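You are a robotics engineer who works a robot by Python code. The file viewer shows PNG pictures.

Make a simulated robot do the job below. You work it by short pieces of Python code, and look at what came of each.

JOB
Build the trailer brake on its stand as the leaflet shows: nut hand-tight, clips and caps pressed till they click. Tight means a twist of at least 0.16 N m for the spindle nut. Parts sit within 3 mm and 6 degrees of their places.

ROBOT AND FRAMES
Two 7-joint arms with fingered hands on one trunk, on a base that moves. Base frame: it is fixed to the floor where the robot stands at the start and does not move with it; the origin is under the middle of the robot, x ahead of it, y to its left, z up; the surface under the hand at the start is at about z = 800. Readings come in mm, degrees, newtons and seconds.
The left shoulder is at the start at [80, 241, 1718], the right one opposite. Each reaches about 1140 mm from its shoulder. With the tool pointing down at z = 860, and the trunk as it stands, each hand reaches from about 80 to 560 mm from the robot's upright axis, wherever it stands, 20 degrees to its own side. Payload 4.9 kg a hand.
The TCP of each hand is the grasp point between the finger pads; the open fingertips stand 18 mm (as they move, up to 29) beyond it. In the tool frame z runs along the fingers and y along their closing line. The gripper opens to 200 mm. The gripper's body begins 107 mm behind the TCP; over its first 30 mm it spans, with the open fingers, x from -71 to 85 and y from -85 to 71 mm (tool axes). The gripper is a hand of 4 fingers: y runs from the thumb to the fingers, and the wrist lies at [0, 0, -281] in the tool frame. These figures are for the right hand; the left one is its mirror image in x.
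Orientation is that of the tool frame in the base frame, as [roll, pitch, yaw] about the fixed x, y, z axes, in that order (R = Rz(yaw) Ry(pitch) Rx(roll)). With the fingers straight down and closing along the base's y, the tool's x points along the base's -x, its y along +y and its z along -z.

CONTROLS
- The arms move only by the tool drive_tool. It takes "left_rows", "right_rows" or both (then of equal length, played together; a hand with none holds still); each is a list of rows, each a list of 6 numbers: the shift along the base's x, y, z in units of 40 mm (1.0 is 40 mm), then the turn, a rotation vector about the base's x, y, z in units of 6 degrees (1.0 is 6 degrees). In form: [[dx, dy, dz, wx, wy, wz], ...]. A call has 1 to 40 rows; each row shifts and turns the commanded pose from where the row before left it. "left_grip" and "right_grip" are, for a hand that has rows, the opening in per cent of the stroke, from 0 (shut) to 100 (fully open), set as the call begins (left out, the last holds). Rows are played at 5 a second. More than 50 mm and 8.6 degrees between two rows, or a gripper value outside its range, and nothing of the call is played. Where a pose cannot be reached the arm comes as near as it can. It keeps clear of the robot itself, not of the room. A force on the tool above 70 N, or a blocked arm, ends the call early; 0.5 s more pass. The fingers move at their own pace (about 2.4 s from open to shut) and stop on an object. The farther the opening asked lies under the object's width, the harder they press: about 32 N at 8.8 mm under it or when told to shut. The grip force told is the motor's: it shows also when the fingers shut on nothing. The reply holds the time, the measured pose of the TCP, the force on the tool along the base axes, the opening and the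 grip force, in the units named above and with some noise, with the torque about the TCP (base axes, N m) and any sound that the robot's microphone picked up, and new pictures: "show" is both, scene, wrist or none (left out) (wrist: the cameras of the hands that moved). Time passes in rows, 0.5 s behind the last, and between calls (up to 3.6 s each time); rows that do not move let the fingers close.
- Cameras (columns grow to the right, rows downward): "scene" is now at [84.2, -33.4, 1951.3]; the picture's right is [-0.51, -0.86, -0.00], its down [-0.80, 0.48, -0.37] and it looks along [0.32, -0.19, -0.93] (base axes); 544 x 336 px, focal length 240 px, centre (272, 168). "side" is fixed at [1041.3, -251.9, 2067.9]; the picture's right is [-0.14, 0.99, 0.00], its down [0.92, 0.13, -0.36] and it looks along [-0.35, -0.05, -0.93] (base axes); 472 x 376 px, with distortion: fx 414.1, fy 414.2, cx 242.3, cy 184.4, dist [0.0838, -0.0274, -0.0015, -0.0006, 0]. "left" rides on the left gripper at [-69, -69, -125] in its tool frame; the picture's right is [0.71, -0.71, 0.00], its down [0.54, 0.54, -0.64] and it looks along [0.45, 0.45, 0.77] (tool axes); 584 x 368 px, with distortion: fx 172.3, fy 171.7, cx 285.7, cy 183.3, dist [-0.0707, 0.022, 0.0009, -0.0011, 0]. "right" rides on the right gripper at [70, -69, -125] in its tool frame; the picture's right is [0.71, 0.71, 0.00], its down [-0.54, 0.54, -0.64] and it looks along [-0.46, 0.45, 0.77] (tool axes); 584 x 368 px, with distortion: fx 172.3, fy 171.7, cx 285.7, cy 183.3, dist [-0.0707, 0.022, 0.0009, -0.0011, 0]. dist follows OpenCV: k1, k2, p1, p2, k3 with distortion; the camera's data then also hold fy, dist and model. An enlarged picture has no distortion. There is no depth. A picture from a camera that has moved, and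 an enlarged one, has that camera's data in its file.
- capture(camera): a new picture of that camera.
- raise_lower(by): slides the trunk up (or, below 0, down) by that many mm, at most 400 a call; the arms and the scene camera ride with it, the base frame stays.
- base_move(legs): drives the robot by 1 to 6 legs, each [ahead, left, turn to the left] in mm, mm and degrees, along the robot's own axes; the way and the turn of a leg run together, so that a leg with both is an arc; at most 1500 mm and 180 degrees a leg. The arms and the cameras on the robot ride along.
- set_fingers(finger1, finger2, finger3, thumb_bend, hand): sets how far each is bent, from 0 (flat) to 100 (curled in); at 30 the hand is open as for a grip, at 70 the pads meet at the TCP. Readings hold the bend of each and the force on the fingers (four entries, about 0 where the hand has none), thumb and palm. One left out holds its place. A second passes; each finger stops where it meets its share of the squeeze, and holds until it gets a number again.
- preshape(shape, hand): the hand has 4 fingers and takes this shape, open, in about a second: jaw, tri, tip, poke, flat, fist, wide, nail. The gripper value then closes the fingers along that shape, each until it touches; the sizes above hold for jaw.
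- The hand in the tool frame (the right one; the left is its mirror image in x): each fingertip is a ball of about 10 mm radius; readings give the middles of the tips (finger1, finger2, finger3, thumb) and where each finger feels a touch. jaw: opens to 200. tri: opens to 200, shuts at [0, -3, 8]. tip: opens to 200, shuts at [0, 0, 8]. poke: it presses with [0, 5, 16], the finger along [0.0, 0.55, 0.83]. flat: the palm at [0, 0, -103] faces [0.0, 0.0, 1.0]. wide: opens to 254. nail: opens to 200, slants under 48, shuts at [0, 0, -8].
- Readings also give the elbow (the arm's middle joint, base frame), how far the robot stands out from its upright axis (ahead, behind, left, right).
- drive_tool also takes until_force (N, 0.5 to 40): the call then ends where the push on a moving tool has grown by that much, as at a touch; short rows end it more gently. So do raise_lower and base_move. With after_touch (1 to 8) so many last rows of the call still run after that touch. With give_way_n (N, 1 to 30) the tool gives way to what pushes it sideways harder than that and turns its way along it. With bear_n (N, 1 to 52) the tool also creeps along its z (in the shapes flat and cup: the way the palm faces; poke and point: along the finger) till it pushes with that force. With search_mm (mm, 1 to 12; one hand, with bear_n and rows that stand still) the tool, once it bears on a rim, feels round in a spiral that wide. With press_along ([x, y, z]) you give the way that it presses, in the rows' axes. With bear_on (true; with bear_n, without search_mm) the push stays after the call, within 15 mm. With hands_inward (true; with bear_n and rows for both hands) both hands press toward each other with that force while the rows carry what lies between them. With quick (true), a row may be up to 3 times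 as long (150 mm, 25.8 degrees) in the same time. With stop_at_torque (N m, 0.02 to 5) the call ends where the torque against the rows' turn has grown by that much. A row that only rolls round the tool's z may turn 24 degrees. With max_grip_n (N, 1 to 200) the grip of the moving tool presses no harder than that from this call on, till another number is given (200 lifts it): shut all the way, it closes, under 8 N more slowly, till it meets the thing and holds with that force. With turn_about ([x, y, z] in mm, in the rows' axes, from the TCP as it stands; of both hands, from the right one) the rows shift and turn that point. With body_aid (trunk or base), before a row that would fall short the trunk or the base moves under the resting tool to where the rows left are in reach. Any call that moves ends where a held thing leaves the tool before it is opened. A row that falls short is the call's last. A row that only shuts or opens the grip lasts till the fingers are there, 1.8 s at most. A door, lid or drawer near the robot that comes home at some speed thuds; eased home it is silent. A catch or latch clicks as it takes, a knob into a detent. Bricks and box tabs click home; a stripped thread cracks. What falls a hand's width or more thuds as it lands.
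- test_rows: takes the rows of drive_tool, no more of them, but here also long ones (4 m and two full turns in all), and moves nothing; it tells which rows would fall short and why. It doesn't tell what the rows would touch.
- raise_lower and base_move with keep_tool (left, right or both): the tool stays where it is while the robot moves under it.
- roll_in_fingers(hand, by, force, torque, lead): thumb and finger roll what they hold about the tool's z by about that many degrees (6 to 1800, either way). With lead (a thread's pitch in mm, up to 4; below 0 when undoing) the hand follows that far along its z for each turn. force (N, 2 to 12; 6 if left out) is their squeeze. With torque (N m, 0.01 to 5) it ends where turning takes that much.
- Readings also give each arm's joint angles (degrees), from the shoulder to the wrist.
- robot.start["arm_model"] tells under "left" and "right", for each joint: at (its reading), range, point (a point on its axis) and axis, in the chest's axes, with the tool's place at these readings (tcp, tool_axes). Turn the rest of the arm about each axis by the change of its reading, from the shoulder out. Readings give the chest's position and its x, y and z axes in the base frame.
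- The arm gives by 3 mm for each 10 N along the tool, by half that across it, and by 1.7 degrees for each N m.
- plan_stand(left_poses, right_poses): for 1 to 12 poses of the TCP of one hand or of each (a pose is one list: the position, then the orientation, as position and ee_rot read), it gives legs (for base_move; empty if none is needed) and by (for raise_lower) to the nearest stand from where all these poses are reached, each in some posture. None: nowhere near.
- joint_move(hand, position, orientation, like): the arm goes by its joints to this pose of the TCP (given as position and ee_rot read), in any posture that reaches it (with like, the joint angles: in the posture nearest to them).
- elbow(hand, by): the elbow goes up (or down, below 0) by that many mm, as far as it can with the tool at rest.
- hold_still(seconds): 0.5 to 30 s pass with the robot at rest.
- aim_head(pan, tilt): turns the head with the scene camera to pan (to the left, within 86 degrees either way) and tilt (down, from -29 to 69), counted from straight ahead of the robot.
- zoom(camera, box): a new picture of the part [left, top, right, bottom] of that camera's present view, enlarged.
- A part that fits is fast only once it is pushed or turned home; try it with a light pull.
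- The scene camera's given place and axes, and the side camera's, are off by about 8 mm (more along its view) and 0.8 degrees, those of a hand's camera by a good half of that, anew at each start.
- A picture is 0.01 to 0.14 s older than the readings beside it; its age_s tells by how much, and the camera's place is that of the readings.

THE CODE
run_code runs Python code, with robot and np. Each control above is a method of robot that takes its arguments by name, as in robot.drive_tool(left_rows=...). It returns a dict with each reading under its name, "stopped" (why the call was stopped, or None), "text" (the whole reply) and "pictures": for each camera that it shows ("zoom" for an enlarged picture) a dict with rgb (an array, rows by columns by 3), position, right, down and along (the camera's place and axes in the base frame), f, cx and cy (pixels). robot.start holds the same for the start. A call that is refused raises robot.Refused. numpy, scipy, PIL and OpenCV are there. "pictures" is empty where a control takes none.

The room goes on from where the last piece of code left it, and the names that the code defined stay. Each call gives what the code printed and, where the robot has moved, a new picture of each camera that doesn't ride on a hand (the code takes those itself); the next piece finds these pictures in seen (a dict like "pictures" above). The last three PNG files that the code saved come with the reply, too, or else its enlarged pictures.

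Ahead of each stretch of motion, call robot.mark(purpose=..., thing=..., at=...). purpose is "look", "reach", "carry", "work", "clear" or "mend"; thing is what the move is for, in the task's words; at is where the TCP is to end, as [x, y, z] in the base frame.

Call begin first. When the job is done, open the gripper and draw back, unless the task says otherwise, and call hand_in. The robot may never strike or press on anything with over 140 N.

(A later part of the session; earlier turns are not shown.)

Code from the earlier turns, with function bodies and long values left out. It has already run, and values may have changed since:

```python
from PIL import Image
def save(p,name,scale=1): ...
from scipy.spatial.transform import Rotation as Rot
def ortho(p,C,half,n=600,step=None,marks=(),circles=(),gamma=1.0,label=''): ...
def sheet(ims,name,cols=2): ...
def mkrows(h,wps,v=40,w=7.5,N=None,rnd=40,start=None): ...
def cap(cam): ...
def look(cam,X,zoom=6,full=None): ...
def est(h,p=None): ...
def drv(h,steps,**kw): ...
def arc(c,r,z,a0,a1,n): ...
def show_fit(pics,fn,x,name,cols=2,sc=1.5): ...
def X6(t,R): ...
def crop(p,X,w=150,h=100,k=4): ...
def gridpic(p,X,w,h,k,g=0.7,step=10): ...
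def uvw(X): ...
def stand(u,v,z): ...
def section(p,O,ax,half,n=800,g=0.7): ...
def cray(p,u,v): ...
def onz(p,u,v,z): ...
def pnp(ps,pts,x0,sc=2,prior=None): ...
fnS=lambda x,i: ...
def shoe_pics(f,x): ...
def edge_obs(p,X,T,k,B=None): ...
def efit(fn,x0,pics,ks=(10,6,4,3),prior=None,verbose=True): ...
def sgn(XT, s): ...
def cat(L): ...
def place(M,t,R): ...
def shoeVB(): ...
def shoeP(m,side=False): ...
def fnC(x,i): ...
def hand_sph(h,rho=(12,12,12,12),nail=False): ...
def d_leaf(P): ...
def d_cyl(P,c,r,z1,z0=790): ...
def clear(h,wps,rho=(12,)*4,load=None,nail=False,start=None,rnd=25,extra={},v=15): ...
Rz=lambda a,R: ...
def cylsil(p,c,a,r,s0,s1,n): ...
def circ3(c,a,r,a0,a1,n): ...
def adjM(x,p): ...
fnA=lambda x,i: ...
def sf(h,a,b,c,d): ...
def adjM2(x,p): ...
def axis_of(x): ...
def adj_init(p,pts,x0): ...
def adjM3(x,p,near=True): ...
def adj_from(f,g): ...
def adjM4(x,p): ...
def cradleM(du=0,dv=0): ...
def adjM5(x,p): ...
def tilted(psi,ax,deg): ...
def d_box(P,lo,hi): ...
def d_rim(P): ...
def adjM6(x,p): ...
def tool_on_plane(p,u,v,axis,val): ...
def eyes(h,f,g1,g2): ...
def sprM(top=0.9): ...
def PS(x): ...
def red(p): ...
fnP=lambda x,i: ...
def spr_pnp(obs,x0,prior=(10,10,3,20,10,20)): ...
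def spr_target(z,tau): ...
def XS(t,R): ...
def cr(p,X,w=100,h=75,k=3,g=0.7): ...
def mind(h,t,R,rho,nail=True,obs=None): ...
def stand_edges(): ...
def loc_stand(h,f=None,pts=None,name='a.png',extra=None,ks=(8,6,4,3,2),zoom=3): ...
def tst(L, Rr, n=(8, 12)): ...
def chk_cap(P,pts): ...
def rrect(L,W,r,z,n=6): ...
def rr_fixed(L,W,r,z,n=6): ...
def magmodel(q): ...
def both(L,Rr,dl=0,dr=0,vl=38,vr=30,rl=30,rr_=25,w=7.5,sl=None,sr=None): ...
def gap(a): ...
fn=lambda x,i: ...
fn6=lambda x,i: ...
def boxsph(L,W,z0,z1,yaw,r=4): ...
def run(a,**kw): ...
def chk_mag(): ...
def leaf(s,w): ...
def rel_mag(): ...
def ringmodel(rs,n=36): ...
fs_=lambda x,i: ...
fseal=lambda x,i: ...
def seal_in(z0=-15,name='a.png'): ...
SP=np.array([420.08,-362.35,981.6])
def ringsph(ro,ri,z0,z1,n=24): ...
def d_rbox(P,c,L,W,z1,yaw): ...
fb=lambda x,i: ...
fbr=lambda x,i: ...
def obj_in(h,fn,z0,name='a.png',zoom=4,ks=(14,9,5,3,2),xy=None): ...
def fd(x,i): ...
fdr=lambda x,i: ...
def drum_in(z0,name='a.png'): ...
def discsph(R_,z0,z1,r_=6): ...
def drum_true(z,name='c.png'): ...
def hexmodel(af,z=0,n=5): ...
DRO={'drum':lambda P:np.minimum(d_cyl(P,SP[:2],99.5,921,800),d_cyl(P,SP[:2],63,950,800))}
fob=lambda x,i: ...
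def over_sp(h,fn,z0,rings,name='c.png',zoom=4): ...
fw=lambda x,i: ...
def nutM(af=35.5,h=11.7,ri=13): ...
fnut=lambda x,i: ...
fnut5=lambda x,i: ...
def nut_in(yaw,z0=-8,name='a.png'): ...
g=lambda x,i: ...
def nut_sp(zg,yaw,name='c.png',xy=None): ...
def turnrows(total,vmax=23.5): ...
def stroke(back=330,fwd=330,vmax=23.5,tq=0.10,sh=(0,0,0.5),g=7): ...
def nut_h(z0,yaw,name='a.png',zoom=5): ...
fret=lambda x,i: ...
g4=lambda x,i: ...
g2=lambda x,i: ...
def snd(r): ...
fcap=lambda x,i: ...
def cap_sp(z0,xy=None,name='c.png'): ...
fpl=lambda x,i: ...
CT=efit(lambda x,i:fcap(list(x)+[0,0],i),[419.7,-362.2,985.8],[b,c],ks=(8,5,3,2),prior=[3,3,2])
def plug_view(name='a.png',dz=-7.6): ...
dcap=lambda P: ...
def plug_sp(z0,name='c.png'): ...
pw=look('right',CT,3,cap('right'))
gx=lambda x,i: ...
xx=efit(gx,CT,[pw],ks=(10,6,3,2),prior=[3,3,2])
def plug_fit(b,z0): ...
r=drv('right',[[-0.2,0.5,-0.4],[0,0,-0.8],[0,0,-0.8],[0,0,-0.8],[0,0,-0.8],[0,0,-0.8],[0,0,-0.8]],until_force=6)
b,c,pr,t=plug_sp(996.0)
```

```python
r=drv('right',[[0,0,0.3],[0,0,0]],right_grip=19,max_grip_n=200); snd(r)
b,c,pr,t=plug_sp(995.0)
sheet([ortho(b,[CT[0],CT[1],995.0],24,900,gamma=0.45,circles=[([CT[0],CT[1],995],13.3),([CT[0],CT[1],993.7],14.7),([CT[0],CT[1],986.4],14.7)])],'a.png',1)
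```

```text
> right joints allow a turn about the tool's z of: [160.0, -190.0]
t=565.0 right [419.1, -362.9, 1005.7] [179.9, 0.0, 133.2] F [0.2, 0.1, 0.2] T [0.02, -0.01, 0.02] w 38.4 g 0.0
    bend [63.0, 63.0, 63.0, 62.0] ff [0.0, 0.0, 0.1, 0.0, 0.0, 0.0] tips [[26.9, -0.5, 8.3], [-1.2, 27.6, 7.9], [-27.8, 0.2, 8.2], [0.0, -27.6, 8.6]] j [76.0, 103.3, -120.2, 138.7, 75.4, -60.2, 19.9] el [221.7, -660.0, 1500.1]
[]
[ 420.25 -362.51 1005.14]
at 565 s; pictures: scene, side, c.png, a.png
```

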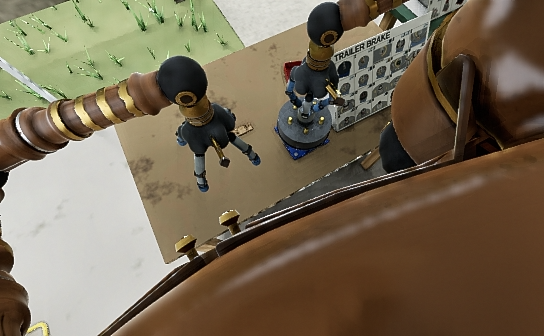

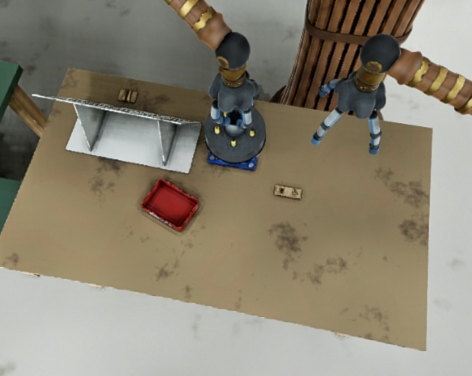

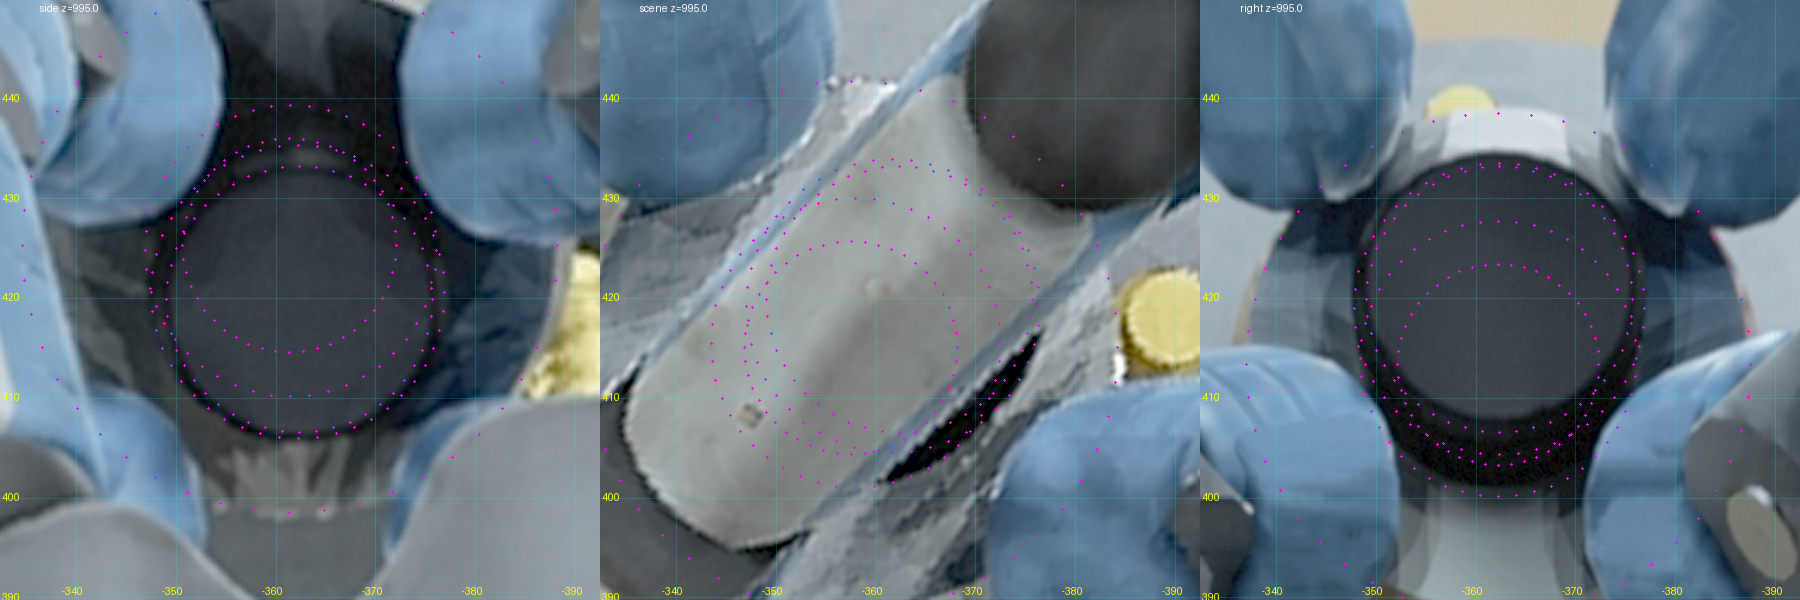

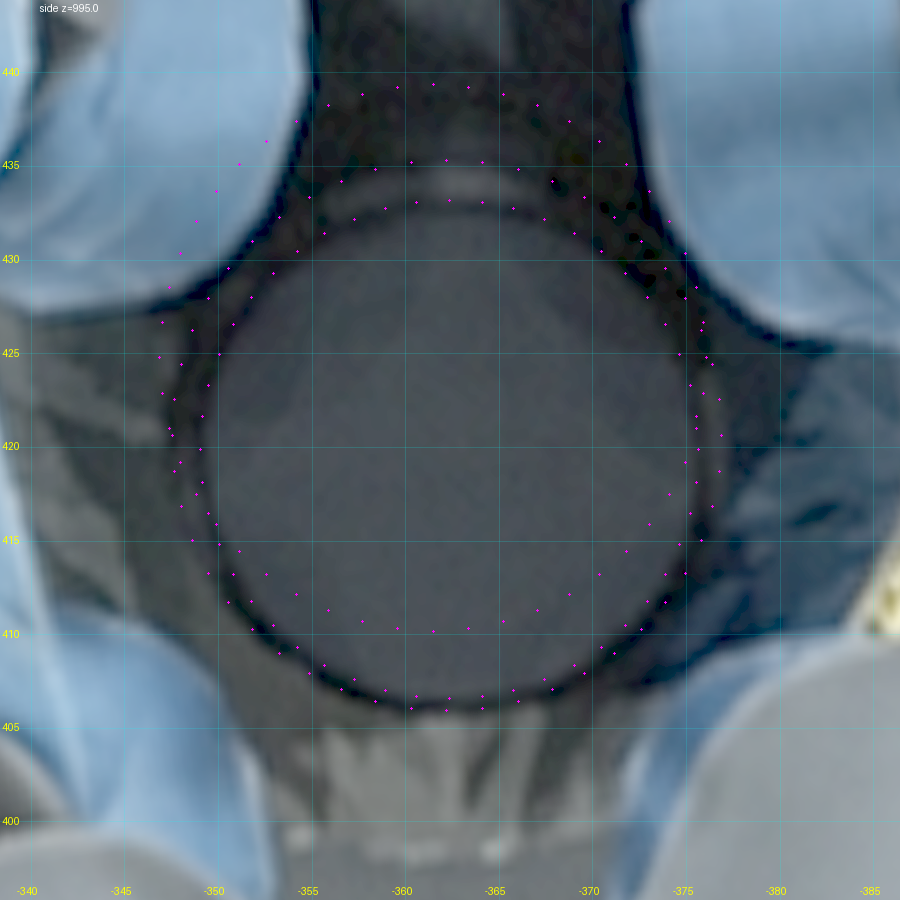

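```python
robot.mark(purpose='work',thing='rubber plug',at=[420,-362.4,1013])
r=drv('right',[[0,0,4],[0,0,7],[0,0,3.5]])
r=drv('right',[[0,0,0],[0,0,0],[0,0,-1.5],[0,0,-1.5]]+[[0,0,-1]]*9,right_grip=2,until_force=13); snd(r)
b,c,pr,t=plug_sp(994.5)
```

```text
> right joints allow a turn about the tool's z of: [160.0, -190.0]
t=566.0 right [418.9, -361.6, 1020.7] [179.9, 0.0, 133.2] F [-0.1, 0.6, 0.9] T [-0.02, -0.02, 0.0] w 39.7 g 0.0
    bend [63.0, 63.0, 63.0, 62.0] ff [0.0, 0.0, 0.0, 0.0, 0.1, 0.1] tips [[27.8, 0.4, 8.3], [-0.8, 28.0, 7.5], [-27.8, 0.2, 8.2], [-0.2, -28.8, 7.8]] j [76.5, 104.6, -118.3, 139.7, 77.5, -60.7, 19.6] el [218.4, -658.4, 1511.1]
STOPPED: stopped in row 12 (right hand): the force on the tool changed by as much as was asked; the commanded pose now lies on the row's line, as far along as the tool got
  > right joints allow a turn about the tool's z of: [160.0, -190.0]
  > heard: snap
  > stopped in row 12 (right hand): the force on the tool changed by as much as was asked; the commanded pose now lies on the row's line, as far along as the tool got
t=570.2 right [419.7, -362.8, 1016.4] [179.9, 0.0, 133.2] F [0.3, -0.1, 1.2] T [0.03, 0.02, 0.02] w 3.4 g 0.0
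    bend [69.0, 68.0, 69.0, 69.0] ff [0.0, 2.6, 0.0, 0.1, 0.1, 0.0] tips [[11.9, -0.1, 8.5], [0.0, 13.0, 9.0], [-13.5, 0.2, 9.0], [-0.8, -13.0, 9.4]] j [76.5, 104.0, -118.8, 139.2, 76.9, -60.7, 19.4] el [216.3, -658.1, 1504.7]
right_touch: [-, [-0.4, 8.5, 15.1], -, -]
['heard: snap']
[ 420.41 -360.15 1015.91]
at 570 s; pictures: scene, side, c.png
```

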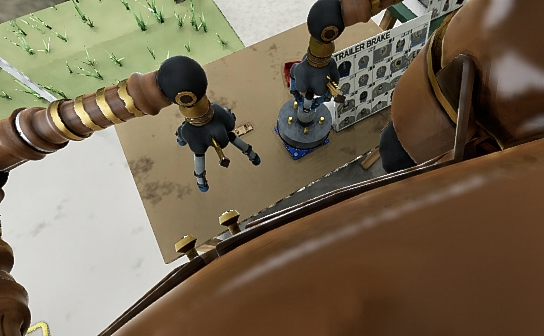

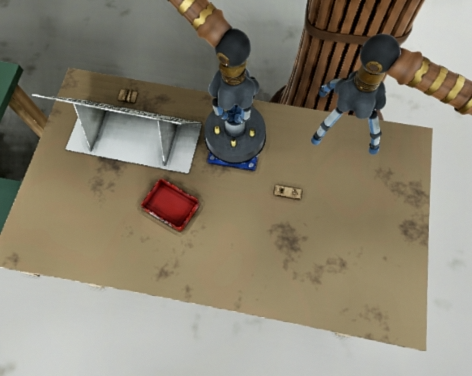

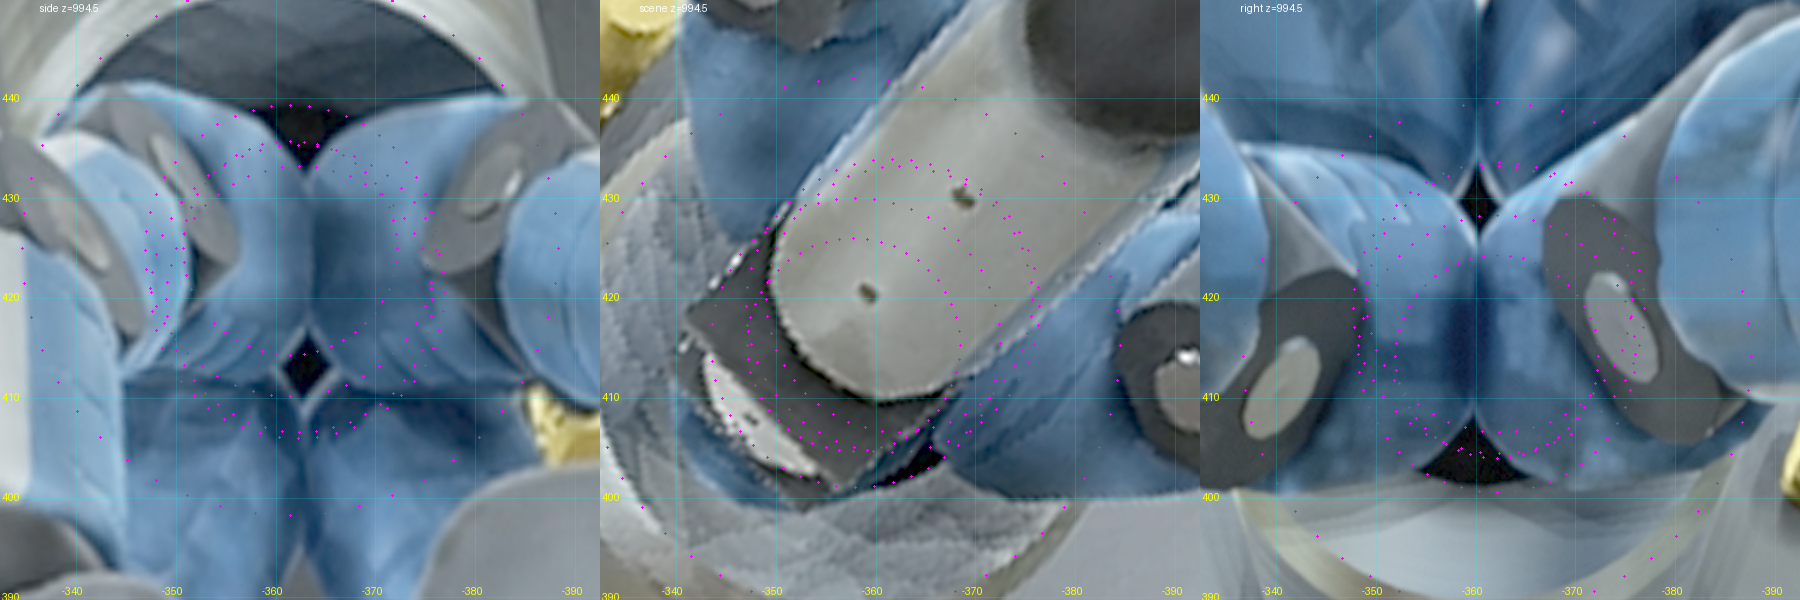

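```python
sr=est('right')
wR=[((sr[0][0]-2,sr[0][1],1062),133),((378,-425,1095),133),((305,-590,1100),133)]
clear('right',wR,rho=(110,)*4,extra={**DRO,'cap':dcap},rnd=25)
rows=mkrows('right',wR,28,7.5,rnd=25,start=sr); print(len(rows),np.round(np.array(rows)[:3,:3]*40,1))
robot.mark(purpose='clear',thing='rubber plug',at=[305,-590,1100])
print(robot.test_rows(right_rows=rows)['text'].split('\n')[0])
```

```text
('hand', 'leaf') 28.0 tcp [ 396. -396. 1080.] pt [-110.    0.    8.]
('hand', 'spindle') 88.9 tcp [ 420. -361. 1016.] pt [-110.    0.    8.]
('hand', 'shoes') 97.1 tcp [ 420. -361. 1016.] pt [   0. -110.    8.]
('hand', 'pins') 109.9 tcp [ 420. -361. 1016.] pt [-110.    0.    8.]
('hand', 'drum') 63.2 tcp [ 420. -361. 1016.] pt [   0. -110.    8.]
('hand', 'cap') 71.4 tcp [ 420. -361. 1016.] pt [   0. -110.    8.]
14 [[-0.3  0.   6.4]
 [-0.7  0.  16.7]
 [-5.1 -6.7 23.6]]
right hand would fall short: row 13 (row 13: joint 1, 2 at its end (1 is at the shoulder); short by 18.0 mm and 0.0 degrees; another posture of the arm reaches the last pose; with body_aid the robot looks for a place from which the rows are in reach)
at 570 s; pictures: scene, side
```

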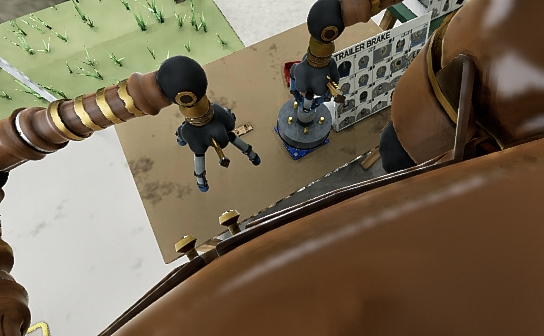

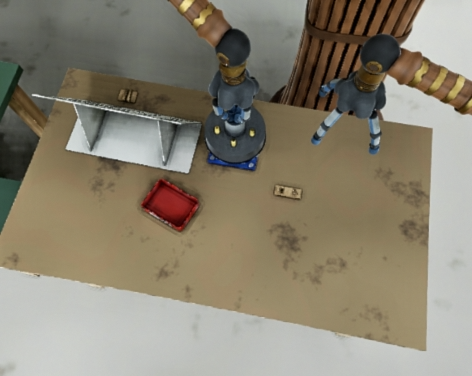

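```python
ok=None
for end in [(315,-570,1060),(325,-560,1050),(320,-580,1030)]:
    wR=[((sr[0][0]-2,sr[0][1],1056),133),((368,-430,1065),133),(end,133)]
    rows=mkrows('right',wR,28,7.5,rnd=22,start=sr); tx=robot.test_rows(right_rows=rows)['text'].split('\n')[0]; print(end,tx[:90])
    if 'every row' in tx: ok=(end,wR,rows); break
if ok:
    clear('right',ok[1],rho=(110,)*4,extra={**DRO,'cap':dcap},rnd=22)
```

```text
(315, -570, 1060) every row is in reach
('hand', 'leaf') 22.5 tcp [ 389. -402. 1061.] pt [-110.    0.    8.]
('hand', 'spindle') 64.5 tcp [ 360. -451. 1064.] pt [  0. 110.   8.]
('hand', 'shoes') 97.1 tcp [ 420. -361. 1016.] pt [   0. -110.    8.]
('hand', 'pins') 109.9 tcp [ 420. -361. 1016.] pt [-110.    0.    8.]
('hand', 'drum') 63.2 tcp [ 420. -361. 1016.] pt [   0. -110.    8.]
('hand', 'cap') 59.3 tcp [ 355. -464. 1064.] pt [  0. 110.   8.]
at 570 s; pictures: scene, side
```

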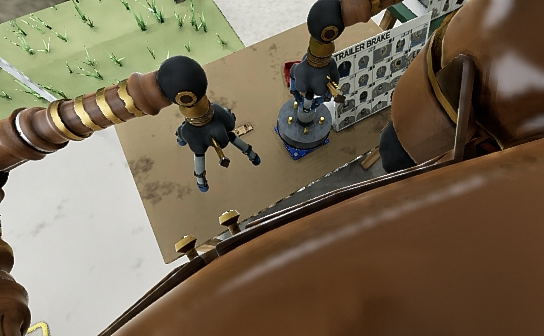

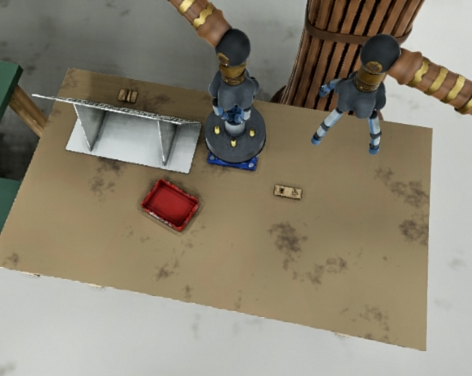

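```python
robot.mark(purpose='clear',thing='rubber plug',at=list(ok[0]))
r=run(dict(right_rows=ok[2]),right_grip=100); snd(r)
b=look('side',[SP[0],SP[1],980],6); c=look('scene',[SP[0],SP[1],980],6)
g=lambda x,i:place(cat([arc([0,0],27.05,0,0,350,36)]),np.array(x[:3]),Rot.identity())
C2=efit(g,CT,[b,c],ks=(6,4,2),prior=[3,3,2])
gp=lambda x,i:place(cat([arc([0,0],13.3,0,0,350,36)]),np.array(x[:3]),Rot.identity())
P2=efit(gp,[CT[0],CT[1],994.3],[b,c],ks=(5,3,2),prior=[2,2,2]); print('plug - cap',P2-C2)
sheet([ortho(p_,C2-[0,0,8],48,700,gamma=0.7,circles=[(C2,27.05),(P2,13.3),([P2[0],P2[1],C2[2]],14.7)]) for p_ in (b,c)],'c.png')
z1=look('side',[440,-362,900],2.6); z2=look('scene',[420,-362,900],4)
sheet([Image.fromarray(z1['rgb']).resize((850,677)),Image.fromarray(z2['rgb']).resize((1000,618))],'b.png')
```

```text
> right joints allow a turn about the tool's z of: [190.0, -150.0]
t=572.9 right [316.1, -569.7, 1058.4] [-180.0, 0.2, 132.9] F [0.7, -0.2, 0.8] T [0.02, 0.03, 0.01] w 198.4 g 0.0
    bend [30.0, 30.0, 30.0, 29.0] ff [0.0, 0.0, 0.0, 0.0, 0.0, 0.1] tips [[110.1, 0.2, 8.5], [-0.8, 110.3, 8.2], [-109.5, 0.0, 7.8], [-0.5, -109.6, 8.1]] j [106.7, 115.8, -119.2, 134.5, 89.9, -51.8, -21.8] el [-4.0, -645.7, 1595.2]
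[]
efit [ 419.75 -362.21  985.74] med px 0.13 n 75
efit [ 419.62 -362.14  995.63] med px 0.33 n 74
plug - cap [-0.13  0.07  9.89]
at 573 s; pictures: scene, side, c.png, b.png
```

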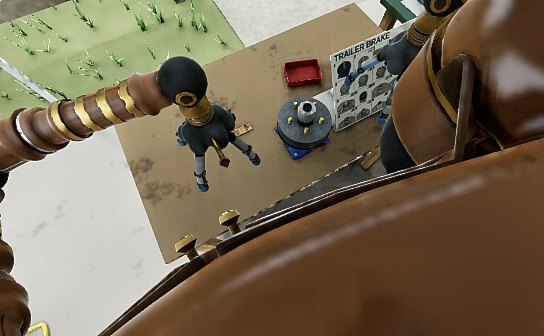

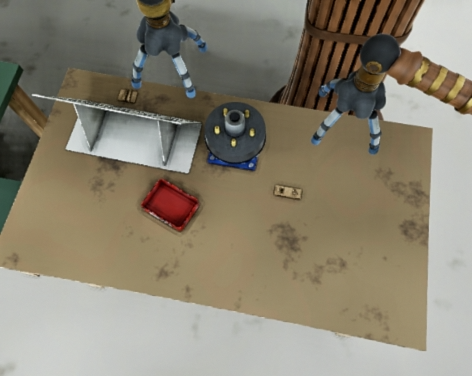

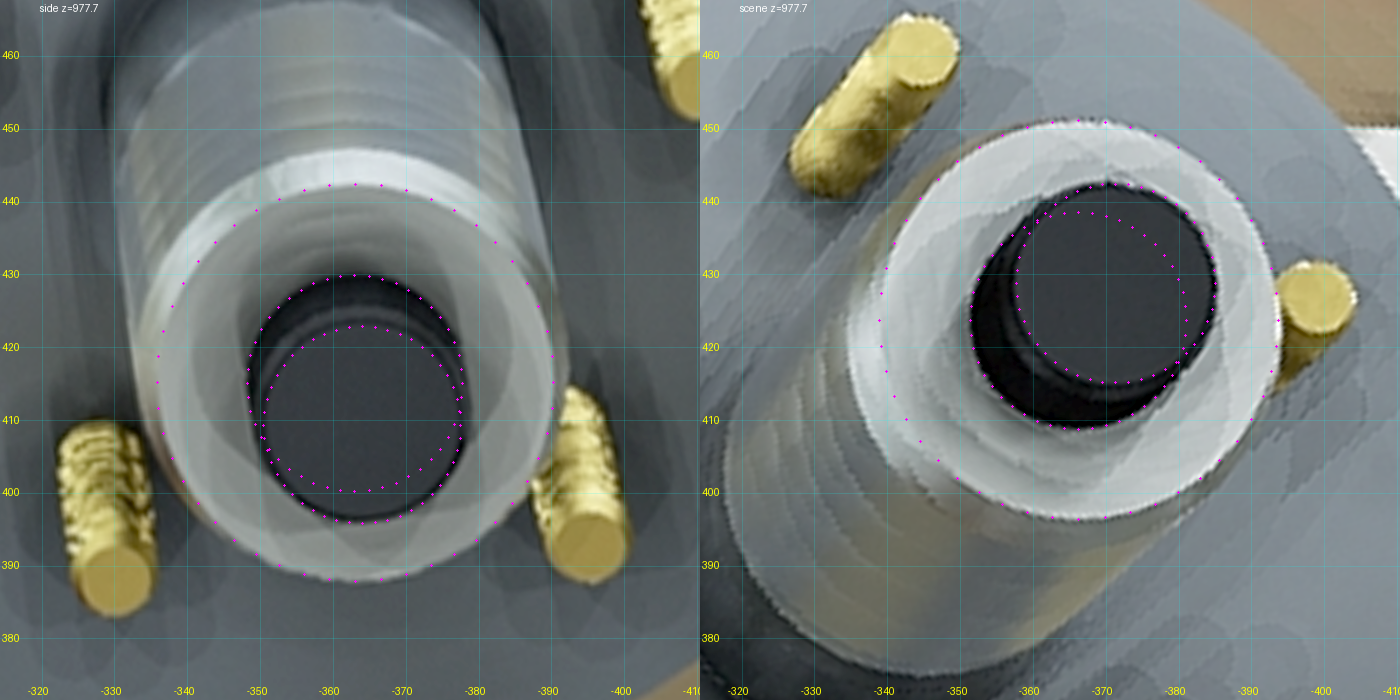

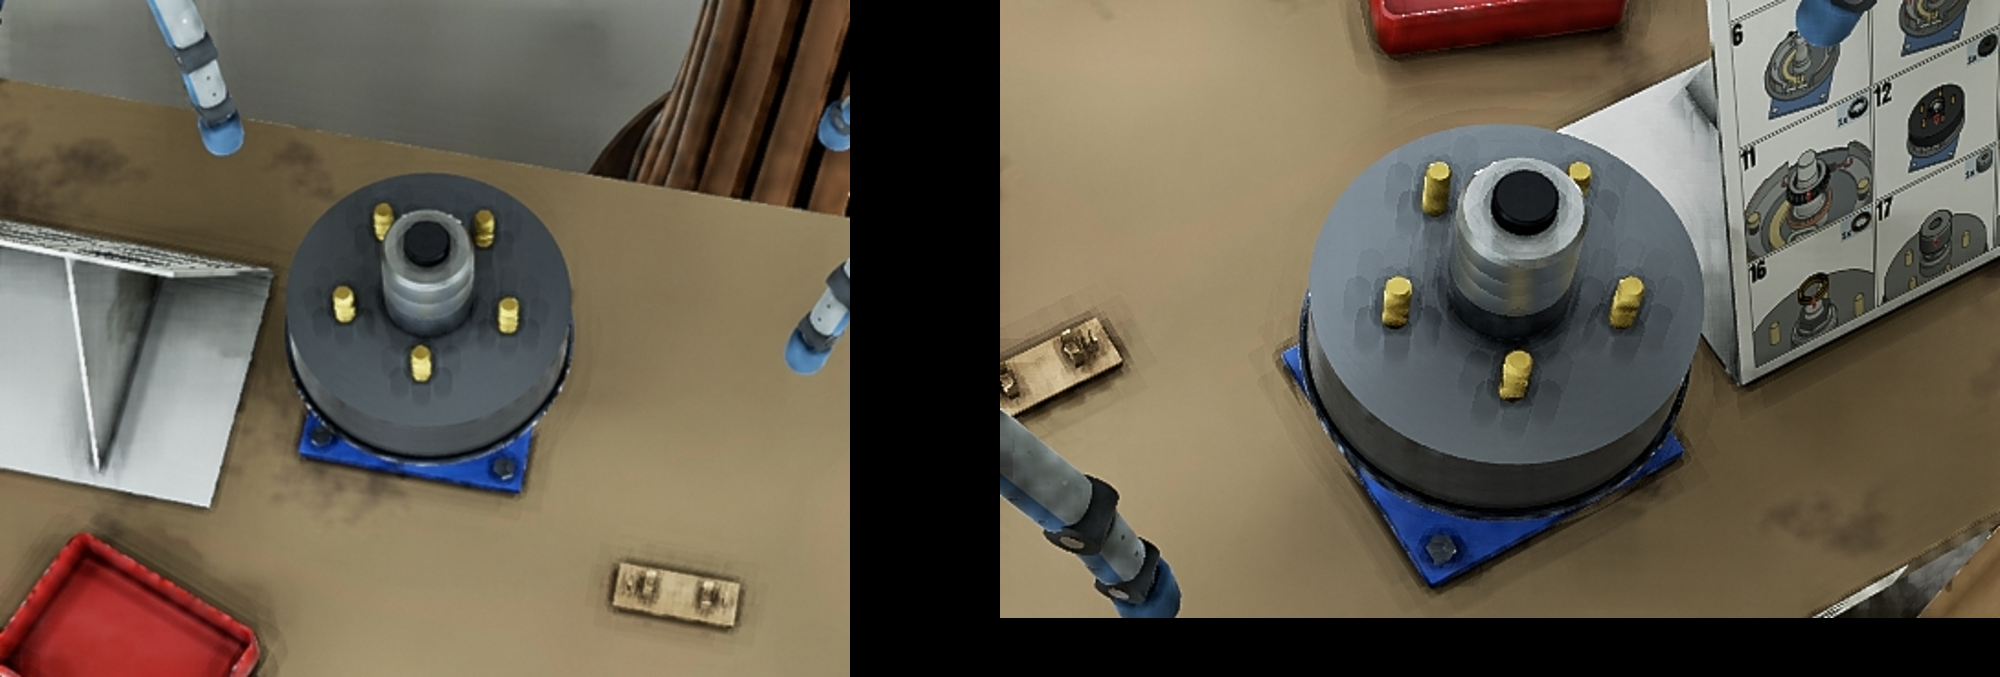

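```python
fr=cap('right'); z=look('right',[400,-690,880],2.2,fr); save(z,'a.png',2.6)
s=cap('side'); z=robot.zoom(camera='side',box=[0,40,440,356])['pictures']['zoom']; save(z,'b.png',3)
s0=robot.start['pictures']['side']; Image.fromarray(s0['rgb']).crop((0,40,440,356)).resize((1320,948),Image.LANCZOS).save('c.png')
```

```text
at 573 s; pictures: a.png, b.png, c.png
```

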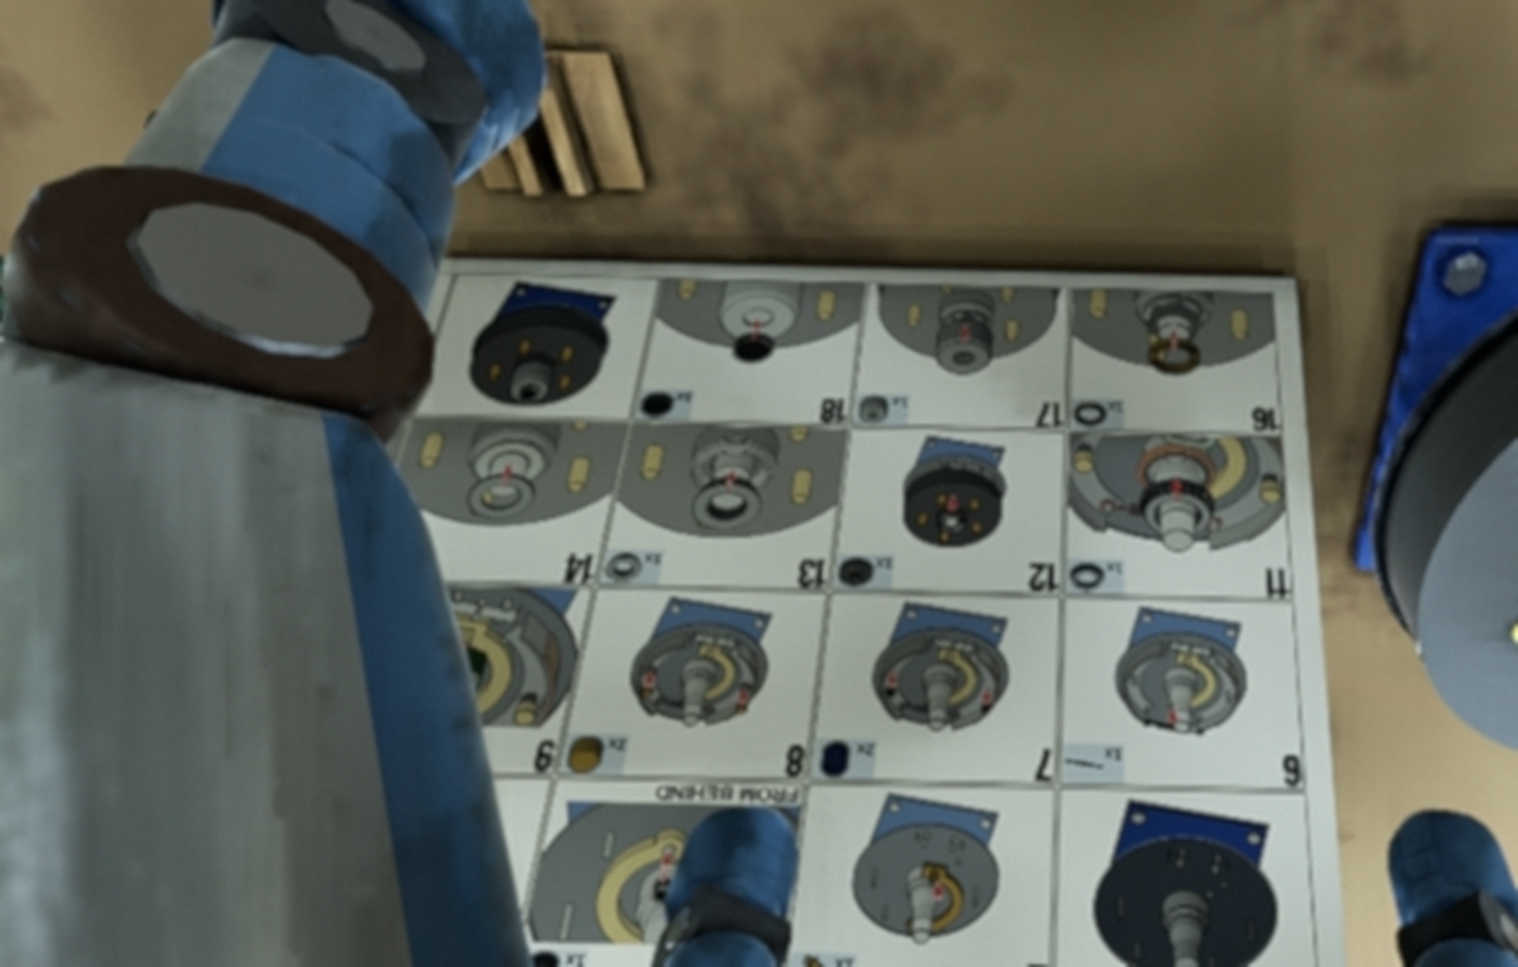

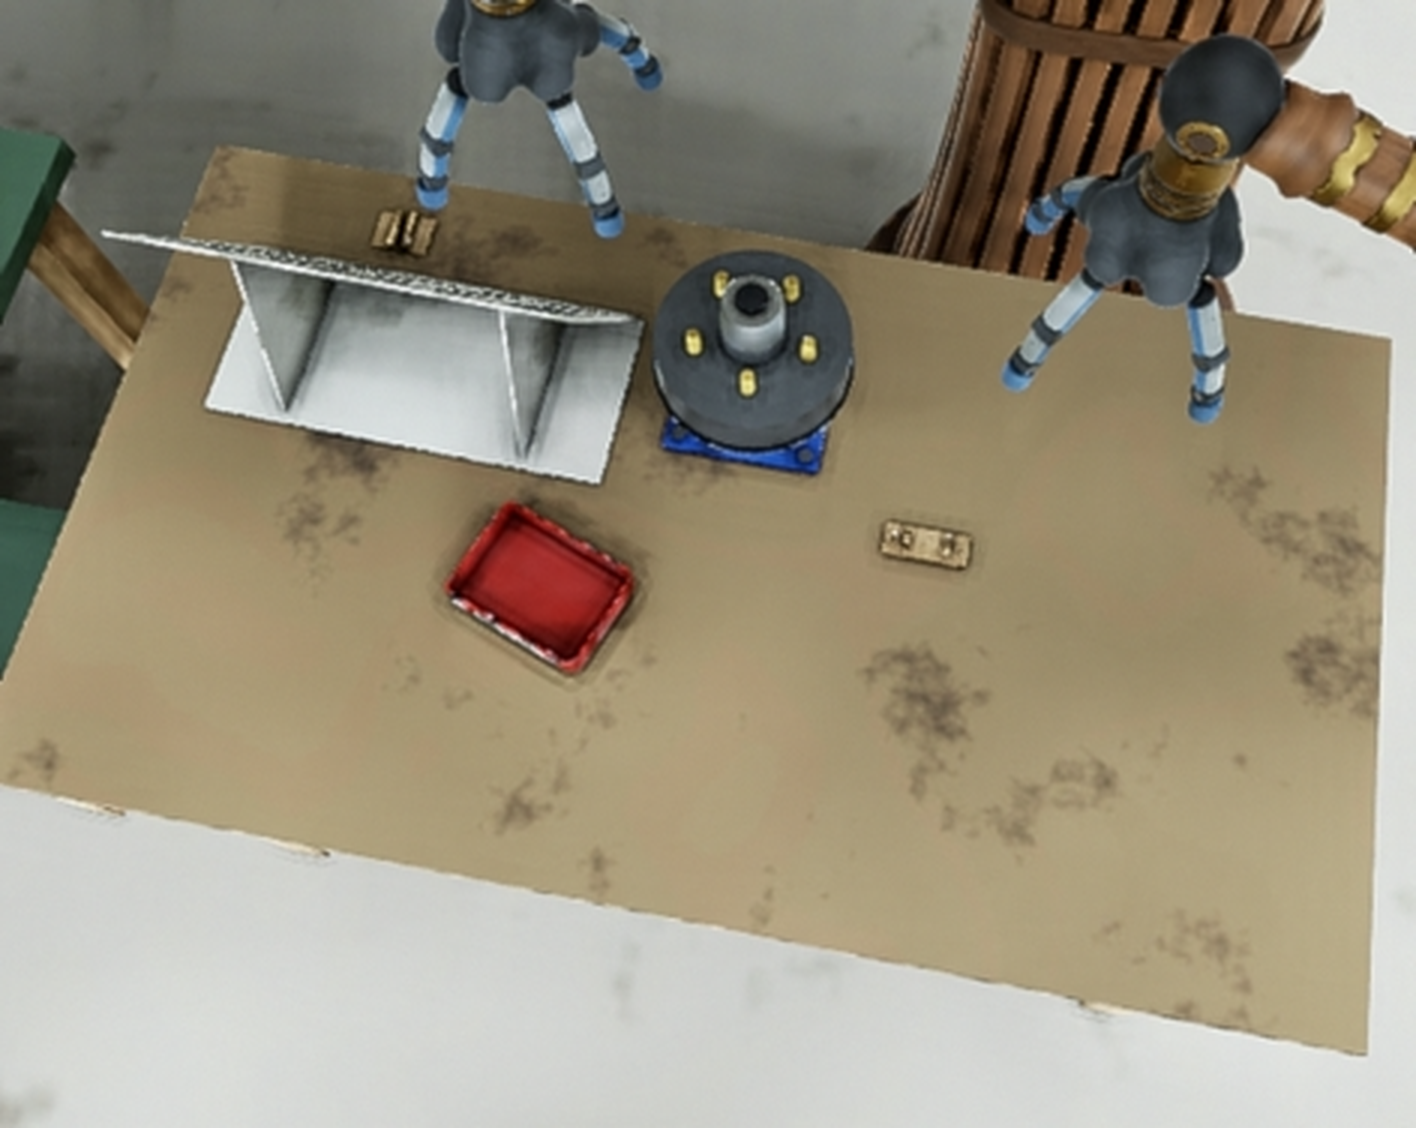

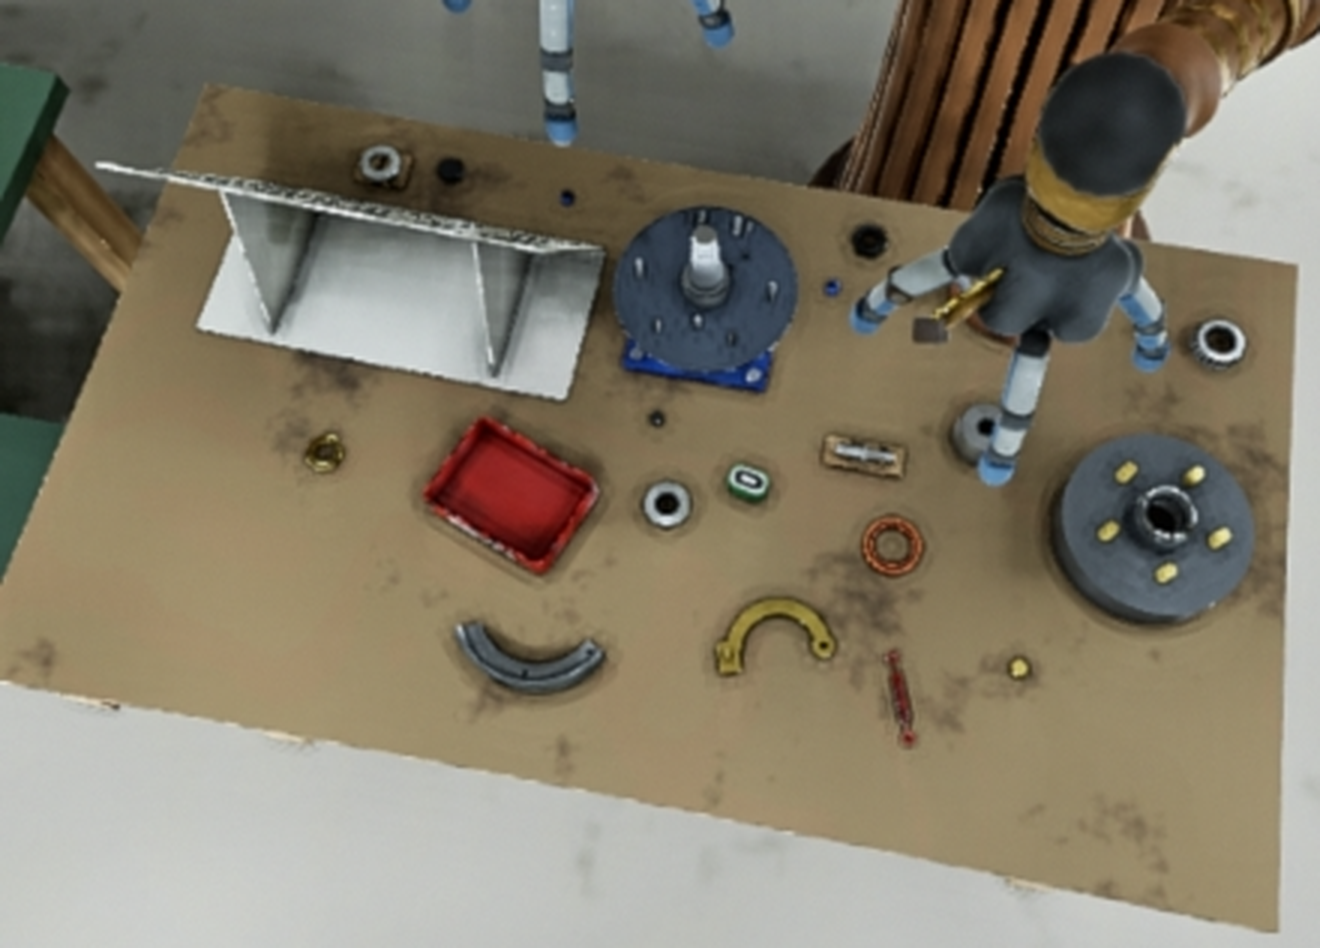

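Request:
hand_in()

```text
Handed in.
```

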